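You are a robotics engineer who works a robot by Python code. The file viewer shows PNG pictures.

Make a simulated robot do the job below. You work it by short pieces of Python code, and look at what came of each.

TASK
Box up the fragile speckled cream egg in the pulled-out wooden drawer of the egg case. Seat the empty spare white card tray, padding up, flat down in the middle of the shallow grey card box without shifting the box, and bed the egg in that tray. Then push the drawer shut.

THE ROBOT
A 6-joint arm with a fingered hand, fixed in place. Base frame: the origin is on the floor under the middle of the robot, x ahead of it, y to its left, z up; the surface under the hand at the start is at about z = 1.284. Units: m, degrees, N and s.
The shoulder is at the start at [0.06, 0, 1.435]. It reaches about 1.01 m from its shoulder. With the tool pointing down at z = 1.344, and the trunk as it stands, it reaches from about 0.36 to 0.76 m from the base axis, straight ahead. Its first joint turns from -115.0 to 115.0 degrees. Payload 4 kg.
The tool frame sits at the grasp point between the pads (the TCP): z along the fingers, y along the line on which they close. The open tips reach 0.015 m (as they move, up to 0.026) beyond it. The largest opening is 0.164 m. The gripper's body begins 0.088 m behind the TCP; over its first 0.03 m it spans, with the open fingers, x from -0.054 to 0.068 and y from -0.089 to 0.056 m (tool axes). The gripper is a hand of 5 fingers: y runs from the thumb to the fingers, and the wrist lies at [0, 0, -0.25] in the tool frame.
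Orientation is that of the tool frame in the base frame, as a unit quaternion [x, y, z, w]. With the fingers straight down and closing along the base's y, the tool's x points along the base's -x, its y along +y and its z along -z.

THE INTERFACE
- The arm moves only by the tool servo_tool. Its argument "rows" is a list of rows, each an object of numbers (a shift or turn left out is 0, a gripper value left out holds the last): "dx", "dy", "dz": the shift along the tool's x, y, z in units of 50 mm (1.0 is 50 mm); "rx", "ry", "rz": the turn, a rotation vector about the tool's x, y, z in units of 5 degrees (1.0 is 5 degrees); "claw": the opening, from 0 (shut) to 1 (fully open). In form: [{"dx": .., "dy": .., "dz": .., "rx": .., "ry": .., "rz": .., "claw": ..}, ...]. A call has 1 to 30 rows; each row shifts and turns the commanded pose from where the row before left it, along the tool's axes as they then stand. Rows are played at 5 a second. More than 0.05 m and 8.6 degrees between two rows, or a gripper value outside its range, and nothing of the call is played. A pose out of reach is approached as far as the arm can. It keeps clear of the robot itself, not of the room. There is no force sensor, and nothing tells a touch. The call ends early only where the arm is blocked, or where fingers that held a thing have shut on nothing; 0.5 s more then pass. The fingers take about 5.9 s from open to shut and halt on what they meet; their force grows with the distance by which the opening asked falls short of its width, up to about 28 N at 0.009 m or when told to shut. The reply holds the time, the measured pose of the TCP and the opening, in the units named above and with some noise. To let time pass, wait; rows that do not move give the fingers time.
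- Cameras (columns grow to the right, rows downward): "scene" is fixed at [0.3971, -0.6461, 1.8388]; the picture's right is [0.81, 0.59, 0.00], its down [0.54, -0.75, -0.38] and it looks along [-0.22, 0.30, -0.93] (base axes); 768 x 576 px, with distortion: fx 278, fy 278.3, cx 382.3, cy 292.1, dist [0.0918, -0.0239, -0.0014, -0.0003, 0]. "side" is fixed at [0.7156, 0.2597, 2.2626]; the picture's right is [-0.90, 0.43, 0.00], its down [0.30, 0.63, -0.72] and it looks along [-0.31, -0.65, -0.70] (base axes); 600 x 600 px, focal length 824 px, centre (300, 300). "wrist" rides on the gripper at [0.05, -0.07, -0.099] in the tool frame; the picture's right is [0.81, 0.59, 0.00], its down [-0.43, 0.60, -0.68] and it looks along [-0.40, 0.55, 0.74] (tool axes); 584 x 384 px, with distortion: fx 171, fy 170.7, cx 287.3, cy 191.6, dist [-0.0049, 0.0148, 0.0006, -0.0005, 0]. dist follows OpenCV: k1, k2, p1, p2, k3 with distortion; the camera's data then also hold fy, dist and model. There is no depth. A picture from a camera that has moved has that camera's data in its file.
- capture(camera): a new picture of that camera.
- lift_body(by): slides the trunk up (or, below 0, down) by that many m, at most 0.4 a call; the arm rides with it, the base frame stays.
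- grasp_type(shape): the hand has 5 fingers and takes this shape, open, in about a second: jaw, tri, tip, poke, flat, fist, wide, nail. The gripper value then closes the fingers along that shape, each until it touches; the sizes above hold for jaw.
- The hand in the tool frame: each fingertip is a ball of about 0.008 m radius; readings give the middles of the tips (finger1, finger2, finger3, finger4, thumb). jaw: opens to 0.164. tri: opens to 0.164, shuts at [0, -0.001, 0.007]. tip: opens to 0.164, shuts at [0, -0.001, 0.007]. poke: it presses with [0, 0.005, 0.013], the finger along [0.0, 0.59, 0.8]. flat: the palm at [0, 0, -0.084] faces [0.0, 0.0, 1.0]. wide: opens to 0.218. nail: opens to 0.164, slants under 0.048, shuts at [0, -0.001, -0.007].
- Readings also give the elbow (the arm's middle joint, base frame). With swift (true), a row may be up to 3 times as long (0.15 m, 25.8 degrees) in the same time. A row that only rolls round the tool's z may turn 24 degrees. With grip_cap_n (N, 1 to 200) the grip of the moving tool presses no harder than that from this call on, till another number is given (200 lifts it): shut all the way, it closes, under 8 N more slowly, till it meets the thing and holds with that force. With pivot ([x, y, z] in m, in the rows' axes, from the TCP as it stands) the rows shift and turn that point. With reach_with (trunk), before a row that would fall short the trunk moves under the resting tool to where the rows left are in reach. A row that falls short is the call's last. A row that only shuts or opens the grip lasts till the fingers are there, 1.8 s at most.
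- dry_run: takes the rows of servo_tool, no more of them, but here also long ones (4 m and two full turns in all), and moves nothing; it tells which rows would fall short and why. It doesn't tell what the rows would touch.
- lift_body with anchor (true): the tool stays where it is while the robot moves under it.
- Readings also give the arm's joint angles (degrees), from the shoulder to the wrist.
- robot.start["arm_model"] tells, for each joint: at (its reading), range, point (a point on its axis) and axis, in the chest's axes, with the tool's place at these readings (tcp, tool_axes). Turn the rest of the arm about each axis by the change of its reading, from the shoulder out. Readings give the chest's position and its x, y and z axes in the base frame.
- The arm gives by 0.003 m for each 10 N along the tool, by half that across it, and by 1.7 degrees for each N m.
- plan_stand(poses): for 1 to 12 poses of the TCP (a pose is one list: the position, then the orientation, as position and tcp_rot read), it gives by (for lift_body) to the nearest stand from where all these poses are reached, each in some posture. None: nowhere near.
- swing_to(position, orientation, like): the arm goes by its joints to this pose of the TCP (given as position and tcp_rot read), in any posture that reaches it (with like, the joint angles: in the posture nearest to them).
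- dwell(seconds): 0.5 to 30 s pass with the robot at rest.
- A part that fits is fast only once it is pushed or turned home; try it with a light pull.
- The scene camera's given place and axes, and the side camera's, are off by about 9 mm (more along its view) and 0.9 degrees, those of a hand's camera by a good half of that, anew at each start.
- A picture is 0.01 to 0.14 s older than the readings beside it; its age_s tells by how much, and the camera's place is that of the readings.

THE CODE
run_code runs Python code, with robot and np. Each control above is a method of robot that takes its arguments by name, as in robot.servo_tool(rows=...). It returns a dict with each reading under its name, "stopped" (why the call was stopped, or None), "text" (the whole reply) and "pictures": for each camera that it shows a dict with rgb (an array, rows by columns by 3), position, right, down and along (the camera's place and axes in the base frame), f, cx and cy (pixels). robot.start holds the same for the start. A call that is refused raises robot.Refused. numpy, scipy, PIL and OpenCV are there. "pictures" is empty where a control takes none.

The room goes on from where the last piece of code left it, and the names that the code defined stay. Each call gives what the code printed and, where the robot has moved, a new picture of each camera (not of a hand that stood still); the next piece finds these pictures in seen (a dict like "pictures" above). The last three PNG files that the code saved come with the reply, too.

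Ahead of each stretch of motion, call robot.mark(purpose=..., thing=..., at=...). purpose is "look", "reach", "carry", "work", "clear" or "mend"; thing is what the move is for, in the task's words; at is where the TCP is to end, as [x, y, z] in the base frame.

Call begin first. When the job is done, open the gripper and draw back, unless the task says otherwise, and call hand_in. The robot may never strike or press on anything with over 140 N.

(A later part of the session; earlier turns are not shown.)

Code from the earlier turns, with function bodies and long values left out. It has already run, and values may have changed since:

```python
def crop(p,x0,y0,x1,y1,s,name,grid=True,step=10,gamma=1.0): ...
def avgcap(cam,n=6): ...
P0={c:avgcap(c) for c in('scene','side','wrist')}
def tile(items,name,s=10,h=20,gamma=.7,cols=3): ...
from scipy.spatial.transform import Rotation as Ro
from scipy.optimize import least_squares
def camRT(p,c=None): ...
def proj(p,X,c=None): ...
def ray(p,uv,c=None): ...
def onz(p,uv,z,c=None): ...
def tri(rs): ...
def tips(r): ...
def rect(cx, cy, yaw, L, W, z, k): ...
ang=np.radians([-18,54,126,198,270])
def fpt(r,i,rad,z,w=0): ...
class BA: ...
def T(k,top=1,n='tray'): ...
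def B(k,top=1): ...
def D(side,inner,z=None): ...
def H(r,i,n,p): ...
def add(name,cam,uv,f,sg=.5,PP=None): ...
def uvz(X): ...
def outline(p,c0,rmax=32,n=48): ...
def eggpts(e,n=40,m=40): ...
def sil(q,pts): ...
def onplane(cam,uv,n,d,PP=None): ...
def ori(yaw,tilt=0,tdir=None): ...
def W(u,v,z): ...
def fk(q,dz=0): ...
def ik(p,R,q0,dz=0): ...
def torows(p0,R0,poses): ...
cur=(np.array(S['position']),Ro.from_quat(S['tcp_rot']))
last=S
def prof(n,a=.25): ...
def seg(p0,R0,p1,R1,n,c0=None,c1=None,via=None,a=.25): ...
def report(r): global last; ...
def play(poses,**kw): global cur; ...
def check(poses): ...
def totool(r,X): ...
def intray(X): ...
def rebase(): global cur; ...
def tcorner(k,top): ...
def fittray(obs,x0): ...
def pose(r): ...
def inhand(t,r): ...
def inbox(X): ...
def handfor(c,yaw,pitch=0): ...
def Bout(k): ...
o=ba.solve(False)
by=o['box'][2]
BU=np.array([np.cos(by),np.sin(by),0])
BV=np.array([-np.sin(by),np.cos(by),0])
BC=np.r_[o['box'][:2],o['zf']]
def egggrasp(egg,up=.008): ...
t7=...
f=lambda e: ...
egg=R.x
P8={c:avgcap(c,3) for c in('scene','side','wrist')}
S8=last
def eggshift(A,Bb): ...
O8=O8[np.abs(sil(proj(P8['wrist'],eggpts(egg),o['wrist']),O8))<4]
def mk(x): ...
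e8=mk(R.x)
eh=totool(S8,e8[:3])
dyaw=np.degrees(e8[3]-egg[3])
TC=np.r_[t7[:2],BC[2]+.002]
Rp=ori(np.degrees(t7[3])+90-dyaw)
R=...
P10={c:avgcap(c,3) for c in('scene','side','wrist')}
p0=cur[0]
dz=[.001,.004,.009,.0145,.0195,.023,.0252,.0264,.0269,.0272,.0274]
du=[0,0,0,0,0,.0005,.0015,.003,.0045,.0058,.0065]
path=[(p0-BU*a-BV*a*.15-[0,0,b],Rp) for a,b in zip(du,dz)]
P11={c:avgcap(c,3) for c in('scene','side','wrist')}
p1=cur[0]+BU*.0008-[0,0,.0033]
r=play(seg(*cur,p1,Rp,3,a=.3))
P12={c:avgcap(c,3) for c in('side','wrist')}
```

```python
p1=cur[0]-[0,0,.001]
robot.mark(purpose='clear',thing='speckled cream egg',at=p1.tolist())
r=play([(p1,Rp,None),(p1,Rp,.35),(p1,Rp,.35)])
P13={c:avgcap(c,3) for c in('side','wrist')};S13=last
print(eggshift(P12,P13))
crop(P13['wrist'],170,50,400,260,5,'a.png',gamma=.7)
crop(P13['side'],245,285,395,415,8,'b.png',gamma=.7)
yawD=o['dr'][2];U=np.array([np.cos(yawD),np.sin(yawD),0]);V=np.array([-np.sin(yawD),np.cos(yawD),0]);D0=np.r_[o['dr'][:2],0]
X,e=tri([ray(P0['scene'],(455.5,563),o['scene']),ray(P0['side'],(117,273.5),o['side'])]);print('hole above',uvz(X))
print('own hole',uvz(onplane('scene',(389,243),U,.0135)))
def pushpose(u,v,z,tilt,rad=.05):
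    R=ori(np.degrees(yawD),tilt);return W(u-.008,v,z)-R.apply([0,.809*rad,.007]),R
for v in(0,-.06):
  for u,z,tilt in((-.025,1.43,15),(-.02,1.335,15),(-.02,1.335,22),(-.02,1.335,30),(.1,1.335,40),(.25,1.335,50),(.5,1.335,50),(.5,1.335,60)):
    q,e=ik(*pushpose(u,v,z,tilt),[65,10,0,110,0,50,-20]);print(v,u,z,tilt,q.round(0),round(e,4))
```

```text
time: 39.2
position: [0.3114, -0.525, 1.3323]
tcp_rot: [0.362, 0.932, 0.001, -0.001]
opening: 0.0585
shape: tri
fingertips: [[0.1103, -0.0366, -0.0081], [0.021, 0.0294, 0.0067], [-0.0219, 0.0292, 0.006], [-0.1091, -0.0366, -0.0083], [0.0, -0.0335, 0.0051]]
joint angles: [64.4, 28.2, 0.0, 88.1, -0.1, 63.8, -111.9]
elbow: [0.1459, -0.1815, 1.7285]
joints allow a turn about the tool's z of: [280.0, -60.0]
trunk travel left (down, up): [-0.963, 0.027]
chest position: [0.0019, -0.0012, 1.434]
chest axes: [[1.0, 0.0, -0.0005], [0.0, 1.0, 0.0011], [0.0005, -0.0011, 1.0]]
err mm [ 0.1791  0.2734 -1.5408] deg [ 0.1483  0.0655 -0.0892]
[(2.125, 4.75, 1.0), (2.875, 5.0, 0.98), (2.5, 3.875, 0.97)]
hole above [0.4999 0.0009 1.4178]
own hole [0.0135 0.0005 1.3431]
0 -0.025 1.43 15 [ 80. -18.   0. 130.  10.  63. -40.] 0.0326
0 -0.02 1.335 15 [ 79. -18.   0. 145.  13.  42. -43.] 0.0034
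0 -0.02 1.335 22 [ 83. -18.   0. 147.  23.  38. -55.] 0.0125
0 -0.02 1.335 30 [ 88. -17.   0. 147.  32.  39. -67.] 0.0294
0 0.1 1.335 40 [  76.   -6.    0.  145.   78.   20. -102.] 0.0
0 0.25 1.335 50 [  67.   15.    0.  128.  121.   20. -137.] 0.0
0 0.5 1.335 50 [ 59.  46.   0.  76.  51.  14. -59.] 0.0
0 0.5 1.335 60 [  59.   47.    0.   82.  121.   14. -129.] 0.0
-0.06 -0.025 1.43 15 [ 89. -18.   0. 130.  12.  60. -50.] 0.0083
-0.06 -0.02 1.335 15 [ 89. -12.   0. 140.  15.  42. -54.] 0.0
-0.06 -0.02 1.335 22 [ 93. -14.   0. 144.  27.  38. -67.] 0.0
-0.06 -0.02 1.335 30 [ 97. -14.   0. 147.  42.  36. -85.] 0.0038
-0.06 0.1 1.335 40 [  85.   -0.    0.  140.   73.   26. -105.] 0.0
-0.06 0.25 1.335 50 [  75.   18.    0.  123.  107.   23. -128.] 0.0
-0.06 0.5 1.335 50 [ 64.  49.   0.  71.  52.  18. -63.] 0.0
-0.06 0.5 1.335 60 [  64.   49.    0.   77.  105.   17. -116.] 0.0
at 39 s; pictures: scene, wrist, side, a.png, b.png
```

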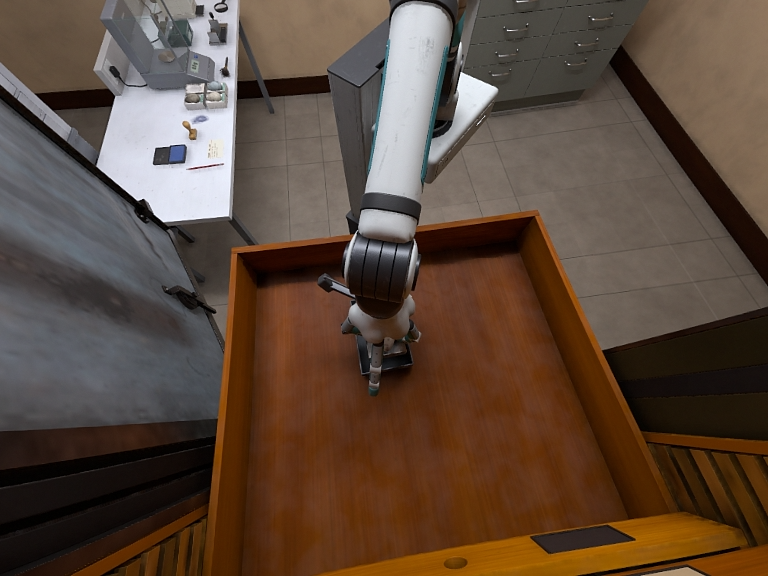

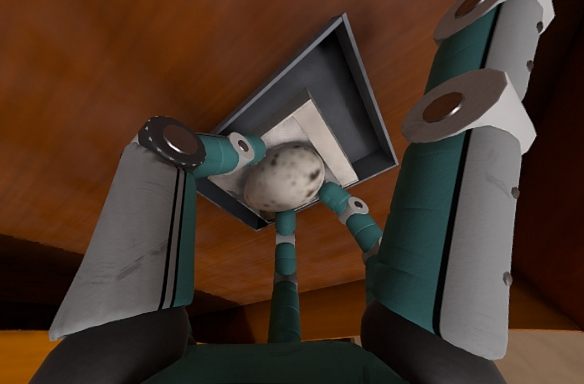

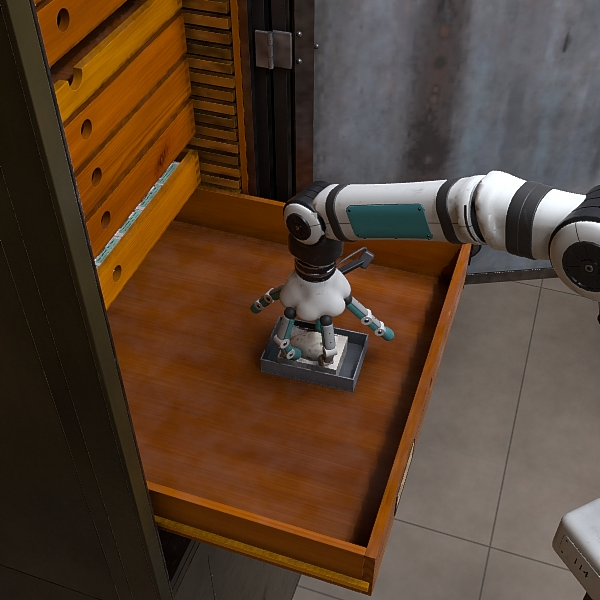

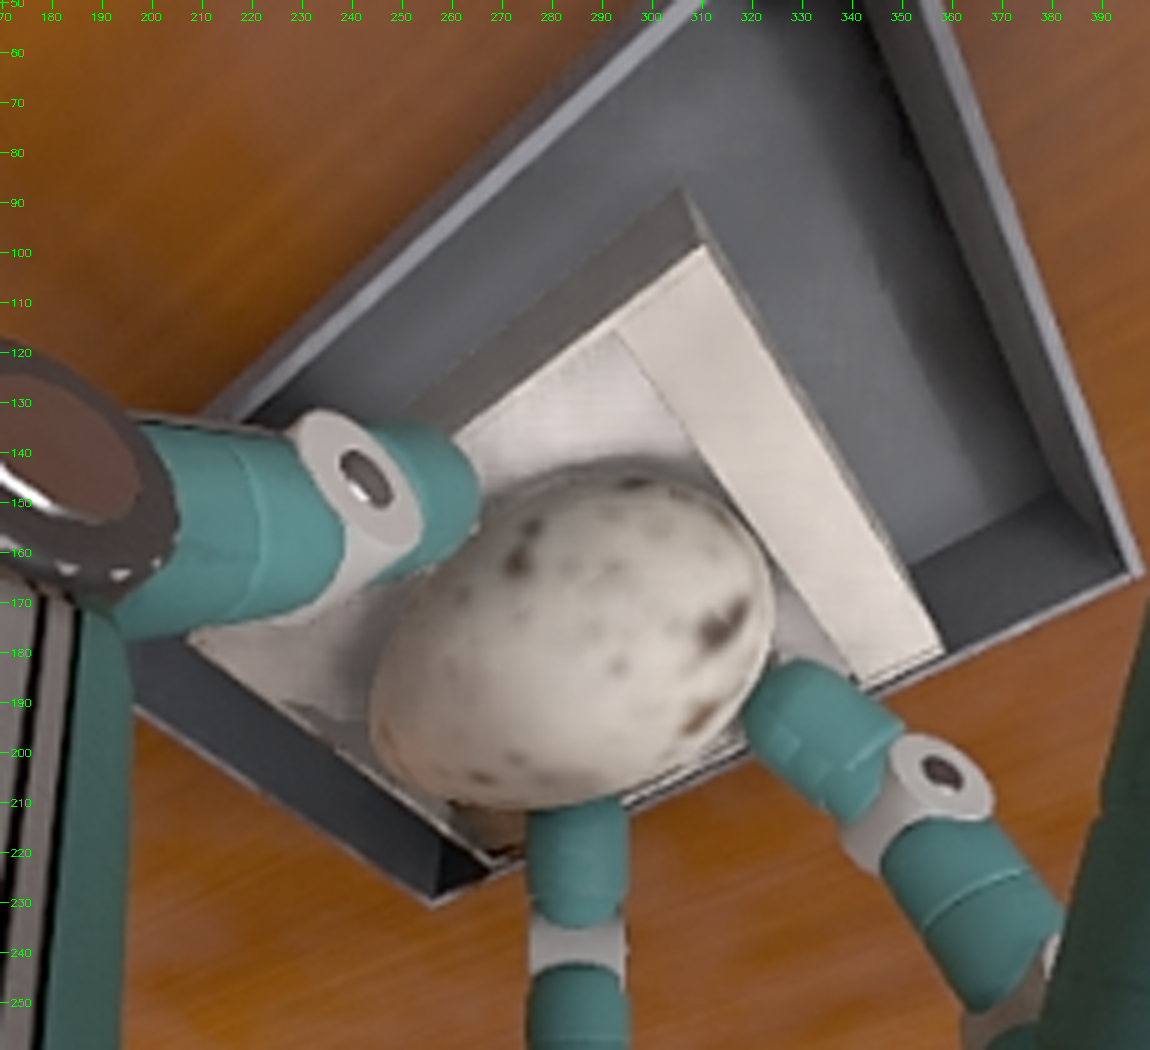

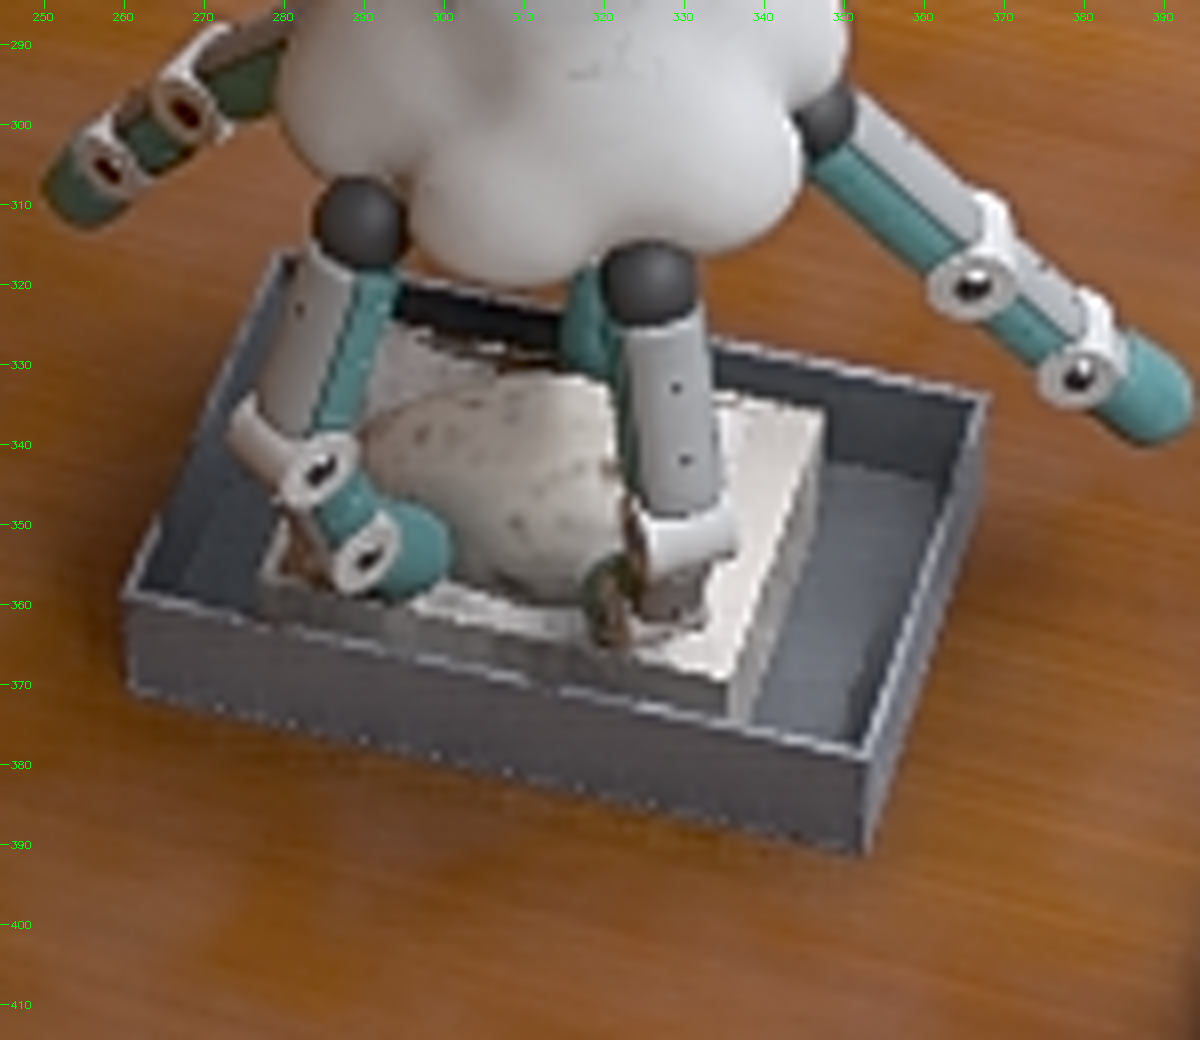

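```python
t12=fittray([(P12,'wrist','FL',1,(306.8,91.3)),(P12,'wrist','FL',0,(303.2,80.7)),(P12,'wrist','FR',1,(356.8,175.5)),(P12,'wrist','BR',1,(266.5,220.3)),(P12,'side','FL',1,(348.2,334.3)),(P12,'side','FR',1,(336.3,367.2))],t7)
t13=fittray([(P13,'wrist','FL',1,(310.6,98.3)),(P13,'wrist','FL',0,(305.8,86.5)),(P13,'wrist','FR',1,(358.8,180)),(P13,'wrist','BR',1,(268.3,222.7)),(P13,'wrist','BL',1,(207,177.5)),(P13,'side','FL',1,(347.5,336)),(P13,'side','FR',1,(335.6,369.6)),(P13,'side','BR',1,(277,356.8))],t7)
def fitbox(obs): 
    R=least_squares(lambda x:np.concatenate([proj(PP[c],rect(*x[:3],*o['box'][3:5],x[3],k),o[c])-uv for PP,c,k,uv in obs]),np.r_[o['box'][:3],1.3136]);print('box',inbox(R.x[[0,1,3]]),np.degrees(R.x[2]-by),R.fun.round(1));return R.x
fitbox([(P13,'wrist','FR',(396.5,164)),(P13,'wrist','BR',(256.3,230.7)),(P13,'side','FL',(367.7,334)),(P13,'side','FR',(352.8,378.4)),(P13,'side','BR',(260.5,358.3))])
print(inbox(t12[:3]),inbox(t13[:3]));print(inbox(tips(S13)))
```

```text
tray [ 0.3129 -0.5286  1.2859] [-42.3555   0.3476   0.0857] res [-0.1 -0.2 -0.1 -1.1  0.6  0.6  0.   0.4 -1.5  0.5 -1.1  0.8]
tray [ 0.3143 -0.5254  1.286 ] [-42.6411   0.2844   0.0717] res [-0.2 -0.   0.3 -0.9  0.1  0.2  0.   0.5  0.   0.1 -0.5  0.5 -0.4  0.1 -0.6  0.2]
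box [-0.0006  0.0003  0.0294] -0.00046811115294937105 [ 0.6 -0.5 -0.7  0.3 -0.5  0.3 -0.2  0.4 -0.5  0.1]
[0.0025 0.0029 0.0018] [0.0013 0.0063 0.002 ]
[[-0.1114 -0.0321  0.0566]
 [-0.0222  0.034   0.0416]
 [ 0.0207  0.0338  0.0422]
 [ 0.108  -0.0319  0.0562]
 [-0.0011 -0.0289  0.0431]]
at 39 s; pictures: none, as the robot has not moved
```

```python
p1=cur[0]-BV*.0058-BU*.001
robot.mark(purpose='mend',thing='white card tray',at=p1.tolist())
r=play(seg(*cur,p1,Rp,4,a=.4))
P14={c:avgcap(c,3) for c in('side','wrist')};S14=last
print(eggshift(P13,P14))
crop(P14['wrist'],170,50,410,260,5,'a.png',gamma=.7)
crop(P14['side'],245,285,395,415,8,'b.png',gamma=.7)
```

```text
time: 40.6
position: [0.3069, -0.528, 1.3334]
tcp_rot: [0.363, 0.932, 0.001, -0.002]
opening: 0.0563
shape: tri
fingertips: [[0.112, -0.0366, -0.0112], [0.0205, 0.0299, 0.0074], [-0.0224, 0.0303, 0.0076], [-0.1133, -0.0369, -0.0108], [-0.0001, -0.0373, 0.0071]]
joint angles: [64.9, 28.3, 0.0, 87.9, -0.1, 63.9, -112.4]
elbow: [0.1461, -0.1819, 1.7278]
joints allow a turn about the tool's z of: [280.0, -60.0]
trunk travel left (down, up): [-0.963, 0.027]
chest position: [0.0019, -0.001, 1.4341]
chest axes: [[1.0, 0.0, -0.0006], [0.0, 1.0, 0.0009], [0.0006, -0.0009, 1.0]]
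err mm [ 0.3356  0.873  -0.4408] deg [ 0.1896  0.1723 -0.196 ]
[(-1.125, 0.875, 0.99), (-3.125, 6.0, 0.95), (-1.375, -0.625, 0.99)]
at 41 s; pictures: scene, wrist, side, a.png, b.png
```

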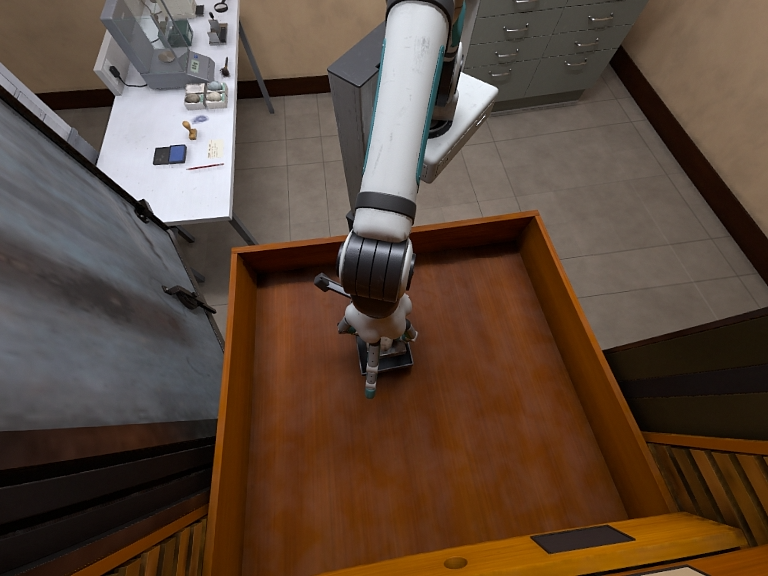

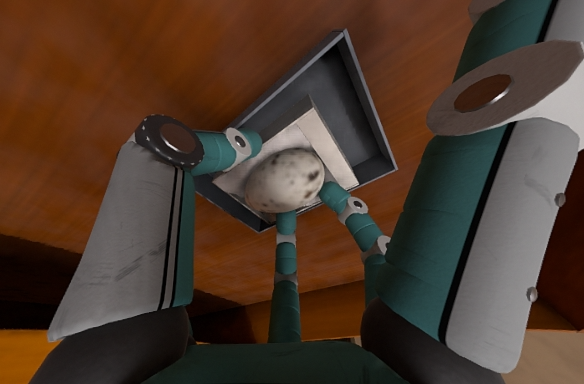

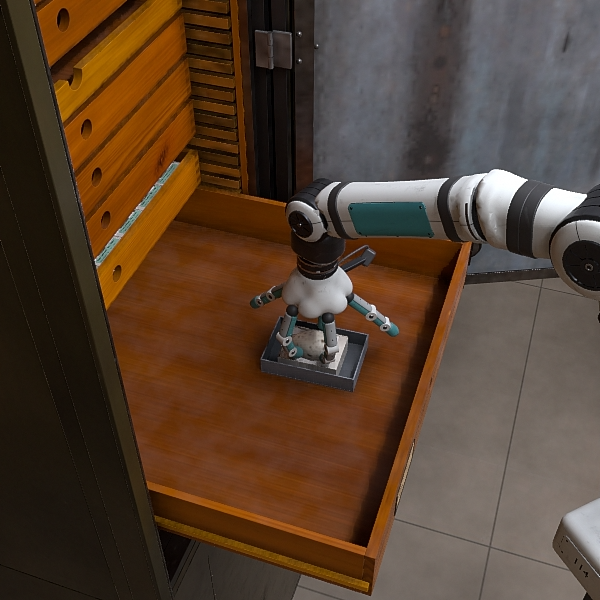

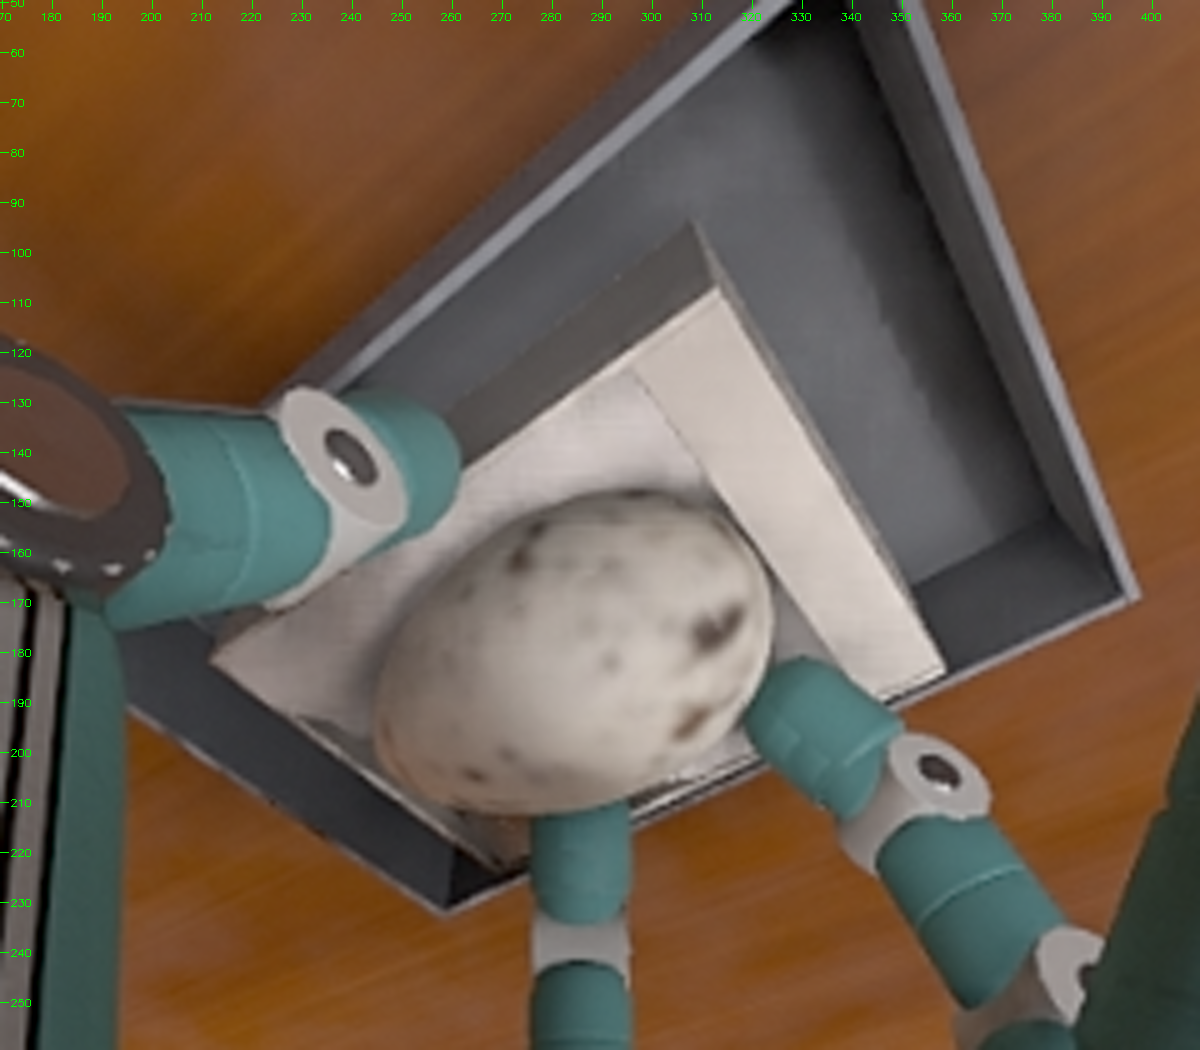

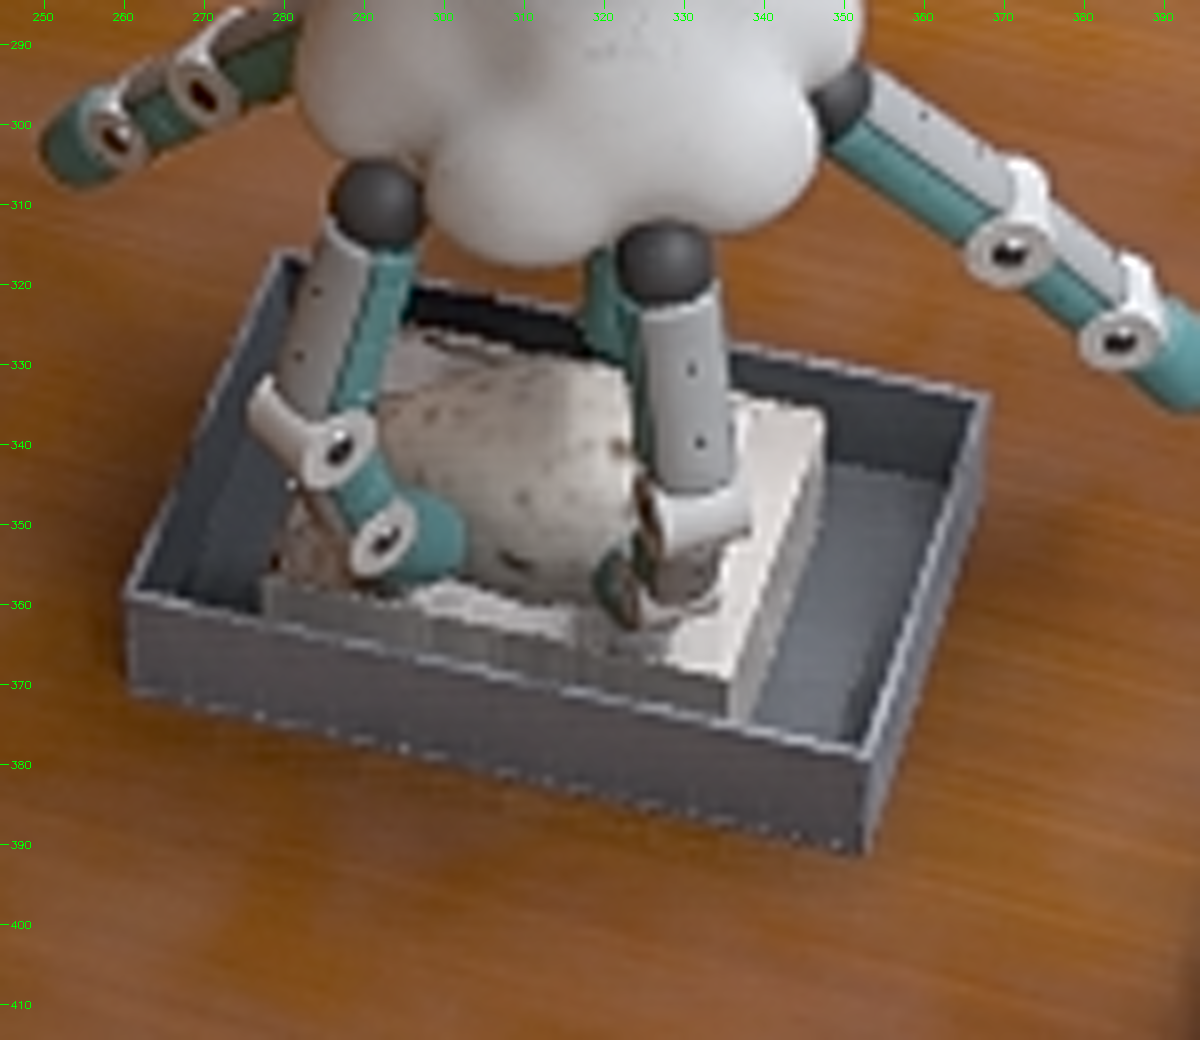

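```python
t14=fittray([(P14,'wrist','FL',1,(313.5,106.8)),(P14,'wrist','FL',0,(308.3,93.4)),(P14,'wrist','FR',1,(359,183.8)),(P14,'wrist','BR',1,(270.5,224.2)),(P14,'wrist','BL',1,(211.5,181.3)),(P14,'side','FL',1,(347.5,336)),(P14,'side','FR',1,(335.6,369.6)),(P14,'side','BR',1,(277.2,356.8))],t7)
print(inbox(t14[:3]))
def fitegg(PP,wp,sp):
    def mk(x): e=egg.copy();e[:5]=x;return e
    f=lambda x:np.r_[sil(proj(PP['wrist'],eggpts(mk(x)),o['wrist']),np.array(wp)),sil(proj(PP['side'],eggpts(mk(x)),o['side']),np.array(sp))*2]
    R=least_squares(f,np.r_[BC+[0,0,.035],by,.07],x_scale=[.01,.01,.01,1,1]);print(inbox(R.x[:3]),np.degrees(R.x[3:]-[by,0]),R.fun.round(1))
fitegg(P12,[(294,139.5),(322.5,166),(241.2,188),(268,207.5),(305,198),(310,145),(247,201)],[(313,329.8),(300,332.5),(293,336.5)])
fitegg(P13,[(296,145),(324.5,170),(243.7,192),(270,211.5),(305,203),(312,150.5),(250,205)],[(312,331),(299,333.7),(291,338)])
fitegg(P14,[(297,147.5),(324.3,172),(244.5,193),(270,212.6),(305,204),(312,152),(251,206.5)],[(313,329.8),(300,332),(293,336)])
print(inbox(tips(S14)))
```

```text
tray [ 0.3139 -0.5252  1.2863] [-42.8588   0.5718  -0.2752] res [-0.1  0.1  0.2 -0.9  0.2  0.1 -0.   0.6  0.   0.  -0.3  0.4 -0.3  0.2 -0.7  0.2]
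[0.0009 0.0061 0.0022]
[0.0057 0.0033 0.0348] [2.8199 8.5024] [ 0.4  0.2  1.3  0.3  0.2 -0.   1.   0.3 -0.6 -1.6]
[0.0049 0.0063 0.0356] [1.7372 7.6119] [ 0.2  0.3  0.5  0.3 -0.2 -0.3  0.3  0.2 -0.5 -0.4]
[0.0046 0.0035 0.0358] [1.6165 7.0785] [-0.1  0.2  0.7  0.4 -0.3  0.1  0.4  0.1  0.  -1. ]
[[-0.1144 -0.0372  0.061 ]
 [-0.0229  0.0293  0.042 ]
 [ 0.02    0.0296  0.0416]
 [ 0.1109 -0.0377  0.0596]
 [-0.0024 -0.038   0.0422]]
at 41 s; pictures: none, as the robot has not moved
```

```python
p1=cur[0]-BV*.005
robot.mark(purpose='mend',thing='white card tray',at=p1.tolist())
r=play(seg(*cur,p1,Rp,4,a=.4))
P15={c:avgcap(c,3) for c in('side','wrist')};S15=last
print(eggshift(P14,P15))
crop(P15['wrist'],170,50,410,260,5,'a.png',gamma=.7)
crop(P15['side'],245,285,395,415,8,'b.png',gamma=.7)
```

```text
time: 41.8
position: [0.3027, -0.5314, 1.3334]
tcp_rot: [0.363, 0.932, 0.001, -0.002]
opening: 0.0563
shape: tri
fingertips: [[0.112, -0.0366, -0.0112], [0.0216, 0.0304, 0.0077], [-0.0224, 0.0303, 0.0076], [-0.1133, -0.0369, -0.0108], [-0.0001, -0.0373, 0.0071]]
joint angles: [65.4, 28.6, 0.0, 87.3, -0.1, 64.2, -112.9]
elbow: [0.1442, -0.1854, 1.7235]
joints allow a turn about the tool's z of: [280.0, -60.0]
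trunk travel left (down, up): [-0.963, 0.027]
chest position: [0.0019, -0.0011, 1.4341]
chest axes: [[1.0, 0.0, -0.0005], [0.0, 1.0, 0.001], [0.0005, -0.001, 1.0]]
err mm [-0.4856  1.1587 -0.4408] deg [ 0.1896  0.1723 -0.196 ]
[(1.25, 1.5, 1.0), (1.75, 0.5, 1.0), (-0.375, -1.25, 0.99)]
at 42 s; pictures: scene, wrist, side, a.png, b.png
```

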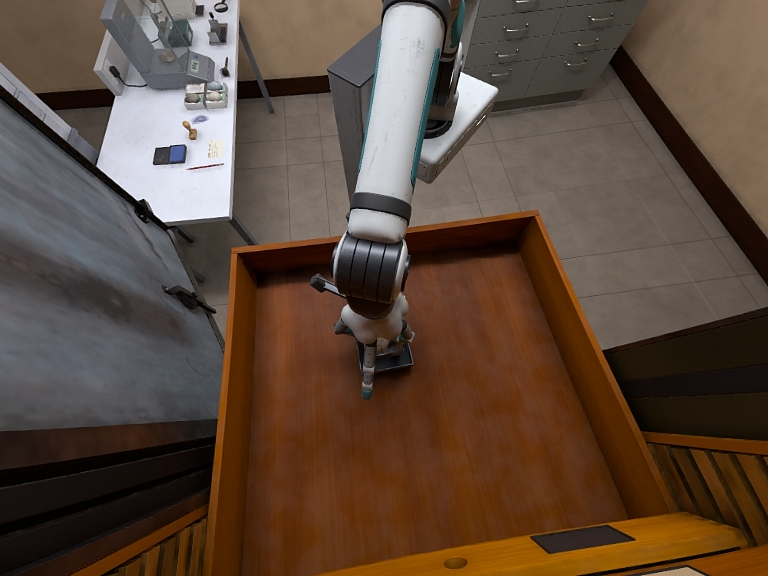

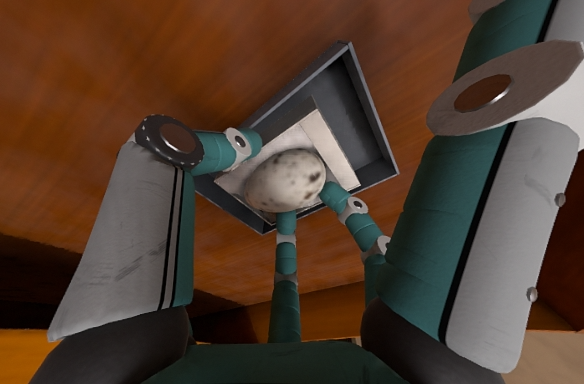

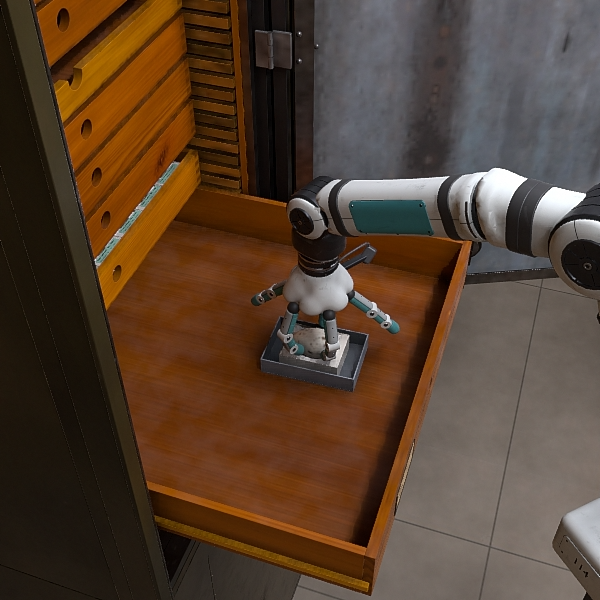

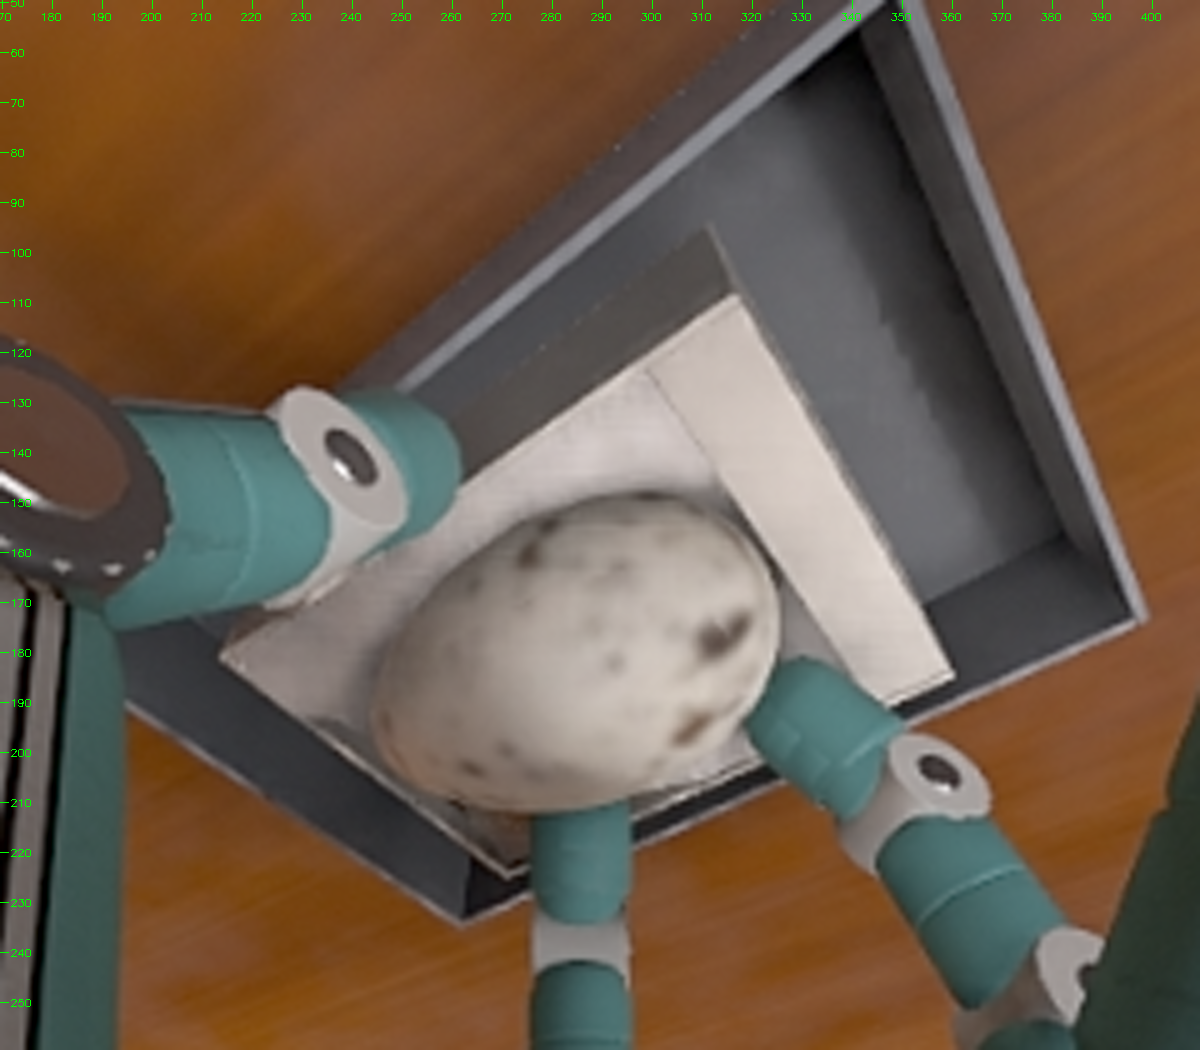

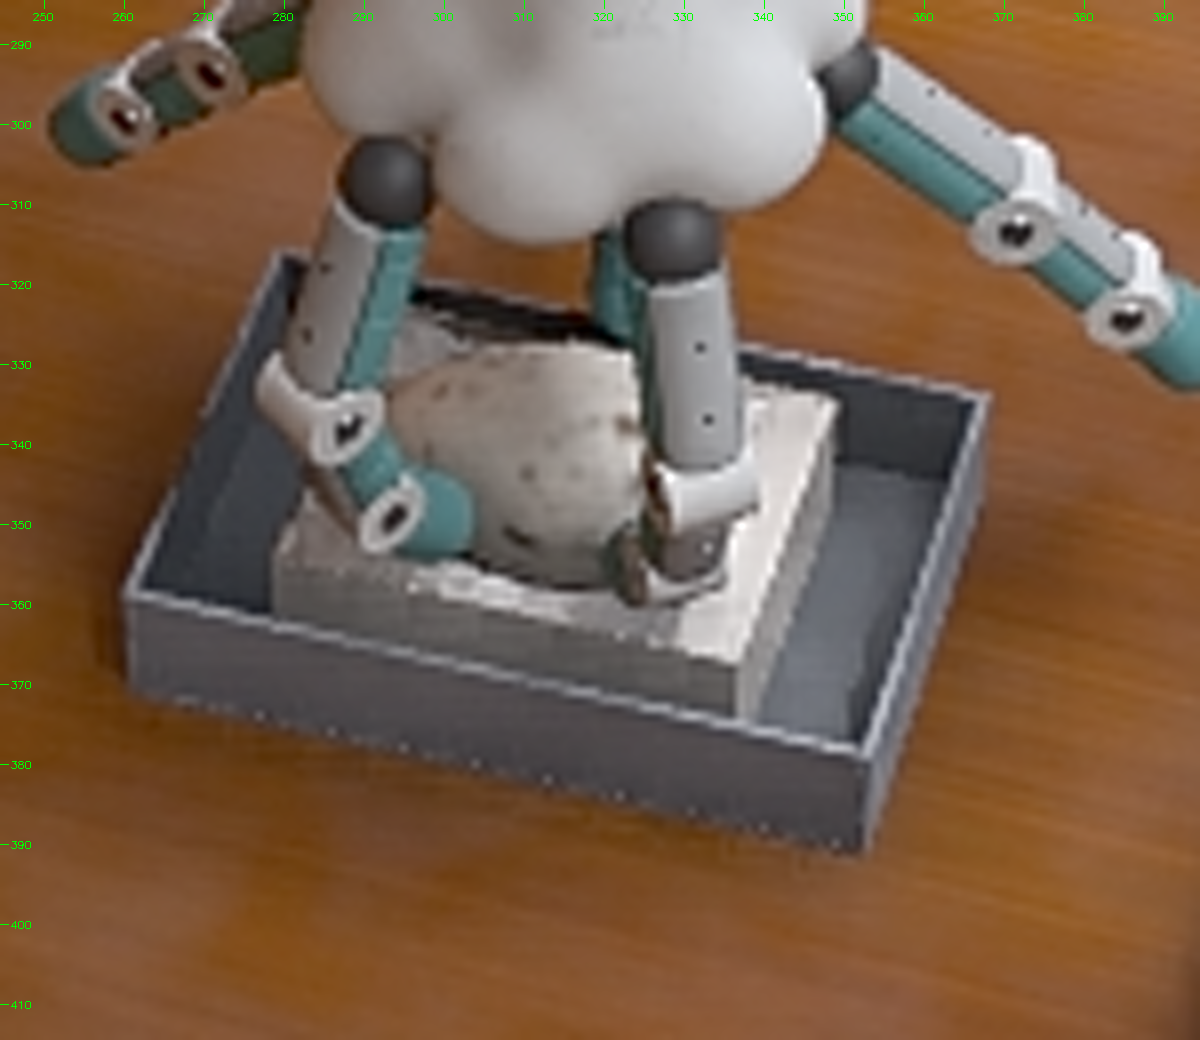

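```python
from scipy.interpolate import PchipInterpolator
from scipy.spatial.transform import RotationSpline
vp=-.065;zp=1.343
A1=pushpose(-.005,vp,1.412,9);A2=pushpose(-.021,vp,1.378,13);A3=pushpose(-.012,vp,zp,18)
p0=cur[0];b=uvz(p0)
ts=[0,1,2,4,8,17,20,24]
ps=[p0,p0+BV*.002+[0,0,.003],p0+BV*.004+[0,0,.011],p0+BV*.005-U*.003+[0,0,.04],W(b[0]-.055,b[1],1.424),A1[0],A2[0],A3[0]]
sp=PchipInterpolator(ts,np.array(ps))
y0=np.degrees(t7[3])+90-dyaw;y1=np.degrees(yawD);yy=np.r_[np.zeros(3),prof(15,.2),np.ones(10)]
tl=PchipInterpolator([0,8,17,20,24],[0,0,9,13,18])
arc=[(sp(t),ori(y0+(y1-y0)*yy[t],float(tl(t)),y1),float(np.interp(t,[3,10],[.35,.51]))) for t in range(1,25)]
def handpts(c):
    rad=.008+.082*c;L=[]
    for i in range(5):
        ch=[(.118,-.011),(.104,-.03),(.083,-.055)] if i in(0,3) else [(rad,.007),(.0376+(rad-.0255)*.75,-.014),(.058+(rad-.0255)*.26,-.043)]
        L+=[[a*np.cos(ang[i]),a*np.sin(ang[i]),z] for a,z in ch]
    return np.array(L+[[.05,-.07,-.085]])
q=np.array(last['joint angles'])
for p,R,c in arc:
    h=uvz(p+R.apply(handpts(c)));d=np.hypot(np.maximum(0,np.maximum(-h[:,0],h[:,0]-.0136)),np.maximum(0,h[:,2]-1.3725)).min()-.009
    q,e=ik(p,R,q);print(uvz(p).round(3),'clear',round(d,3),q.round(0),round(e,4))
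check(arc)
for u in np.linspace(0,.5,6):
    q,e=ik(*pushpose(u,vp,zp,18+18*min(1,u/.4)),q);print(u,q.round(0),round(e,4))
```

```text
[ 0.191 -0.05   1.337] clear 0.058 [  65.   28.    0.   87.    0.   64. -113.] 0.0
[ 0.191 -0.048  1.345] clear 0.058 [  65.   28.    0.   87.    0.   65. -113.] 0.0
[ 0.19  -0.047  1.358] clear 0.056 [  65.   27.    0.   86.    0.   67. -111.] 0.0
[ 0.188 -0.047  1.374] clear 0.053 [  65.   26.    0.   85.    0.   69. -108.] 0.0
[ 0.181 -0.047  1.389] clear 0.049 [  65.   24.    0.   86.    0.   70. -101.] 0.0
[ 0.168 -0.048  1.406] clear 0.049 [ 66.  22.   0.  87.   0.  71. -94.] 0.0
[ 0.152 -0.05   1.419] clear 0.052 [ 67.  19.   0.  89.   0.  72. -87.] 0.0
[ 0.136 -0.052  1.424] clear 0.054 [ 68.  16.   0.  92.   0.  72. -80.] 0.0
[ 0.118 -0.053  1.424] clear 0.053 [ 69.  14.   0.  95.   0.  71. -74.] 0.0
[ 0.096 -0.055  1.423] clear 0.052 [ 70.  10.   0. 100.   0.  69. -67.] 0.0
[ 0.071 -0.057  1.423] clear 0.036 [ 72.   7.   0. 104.   1.  68. -61.] 0.0
[ 0.045 -0.059  1.422] clear 0.031 [ 73.   3.   0. 109.   1.  66. -56.] 0.0
[ 0.019 -0.061  1.421] clear 0.038 [ 76.  -2.   0. 114.   2.  64. -51.] 0.0
[-0.005 -0.062  1.419] clear 0.036 [ 78.  -5.   0. 118.   3.  63. -46.] 0.0
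[-0.026 -0.064  1.417] clear 0.033 [ 81.  -9.   0. 122.   4.  62. -42.] 0.0
[-0.043 -0.065  1.415] clear 0.032 [ 83. -11.   0. 125.   5.  60. -41.] 0.0
[-0.054 -0.065  1.413] clear 0.033 [ 85. -13.   0. 127.   7.  59. -43.] 0.0
[-0.062 -0.065  1.404] clear 0.029 [ 86. -15.   0. 130.   8.  57. -45.] 0.0
[-0.068 -0.065  1.39 ] clear 0.023 [ 87. -15.   0. 132.  10.  54. -47.] 0.0
[-0.07  -0.065  1.376] clear 0.021 [ 88. -15.   0. 135.  11.  51. -50.] 0.0
[-0.07  -0.065  1.365] clear 0.02 [ 89. -15.   0. 136.  13.  49. -52.] 0.0
[-0.069 -0.065  1.355] clear 0.019 [ 90. -14.   0. 138.  15.  46. -54.] 0.0
[-0.066 -0.065  1.346] clear 0.016 [ 90. -13.   0. 139.  17.  44. -56.] 0.0
[-0.061 -0.065  1.337] clear 0.011 [ 90. -12.   0. 139.  19.  41. -58.] 0.0
every row is in reach
fingertips at the last pose, as now bent (base frame): [[0.168, -0.257, 1.335], [0.153, -0.37, 1.339], [0.122, -0.401, 1.339], [0.009, -0.416, 1.336], [0.093, -0.34, 1.319]]
0.0 [ 88. -11.   0. 138.  19.  41. -56.] 0.0
0.1 [ 80.   0.   0. 128.  23.  35. -52.] 0.0
0.2 [ 74.  12.   0. 116.  26.  30. -49.] 0.0
0.30000000000000004 [ 69.  23.   0. 102.  27.  28. -46.] 0.0
0.4 [ 66.  36.   0.  85.  27.  28. -41.] 0.0
0.5 [ 63.  53.   0.  56.  17.  38. -28.] 0.0
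at 42 s; pictures: scene, wrist, side
```

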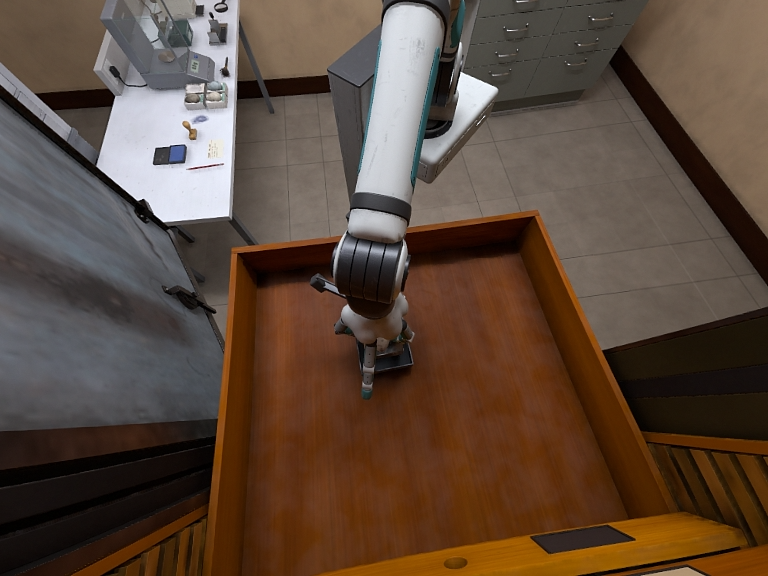

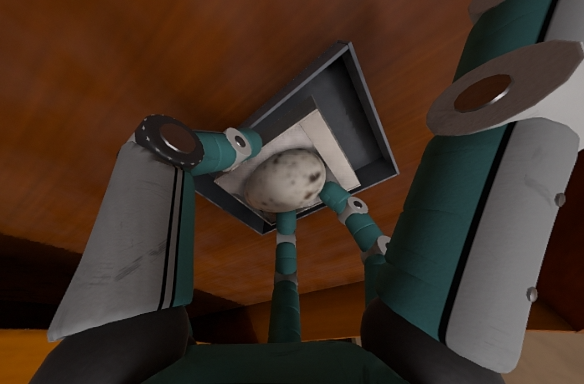

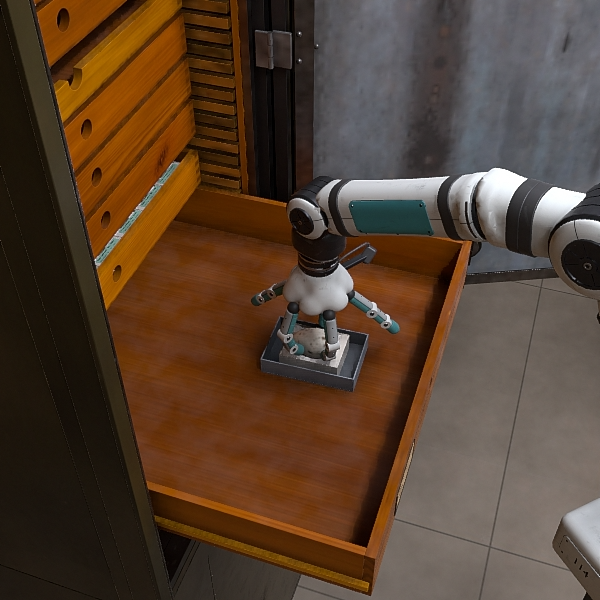

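```python
robot.mark(purpose='reach',thing='wooden drawer',at=arc[-1][0].tolist())
r=play(arc,grip_cap_n=200)
P16={c:avgcap(c,3) for c in('scene','side','wrist')};S16=last
print(uvz(tips(r)))
crop(P16['side'],250,305,380,400,8,'b.png')
crop(P16['scene'],335,280,430,390,9,'c.png')
```

```text
time: 47.7
position: [0.1156, -0.3633, 1.3372]
tcp_rot: [0.913, 0.378, 0.058, 0.145]
opening: 0.0838
shape: tri
fingertips: [[0.112, -0.0366, -0.0112], [0.0293, 0.04, 0.0073], [-0.0296, 0.0399, 0.0059], [-0.1133, -0.0369, -0.0108], [0.0002, -0.05, 0.0061]]
joint angles: [89.4, -12.2, 0.0, 139.3, 18.8, 41.3, -57.4]
elbow: [0.059, 0.0381, 1.7872]
joints allow a turn about the tool's z of: [230.0, -110.0]
trunk travel left (down, up): [-0.963, 0.027]
chest position: [0.0001, 0.0004, 1.436]
chest axes: [[1.0, 0.0, 0.0003], [0.0, 1.0, -0.0001], [-0.0003, 0.0001, 1.0]]
err mm [-0.4541  0.5009  0.0423] deg [-0.122   0.1784  0.0557]
[[-0.0997  0.047   1.3362]
 [-0.021  -0.0356  1.3425]
 [-0.0215 -0.0945  1.344 ]
 [-0.0996 -0.1783  1.3365]
 [-0.107  -0.0649  1.316 ]]
at 48 s; pictures: scene, wrist, side, b.png, c.png
```

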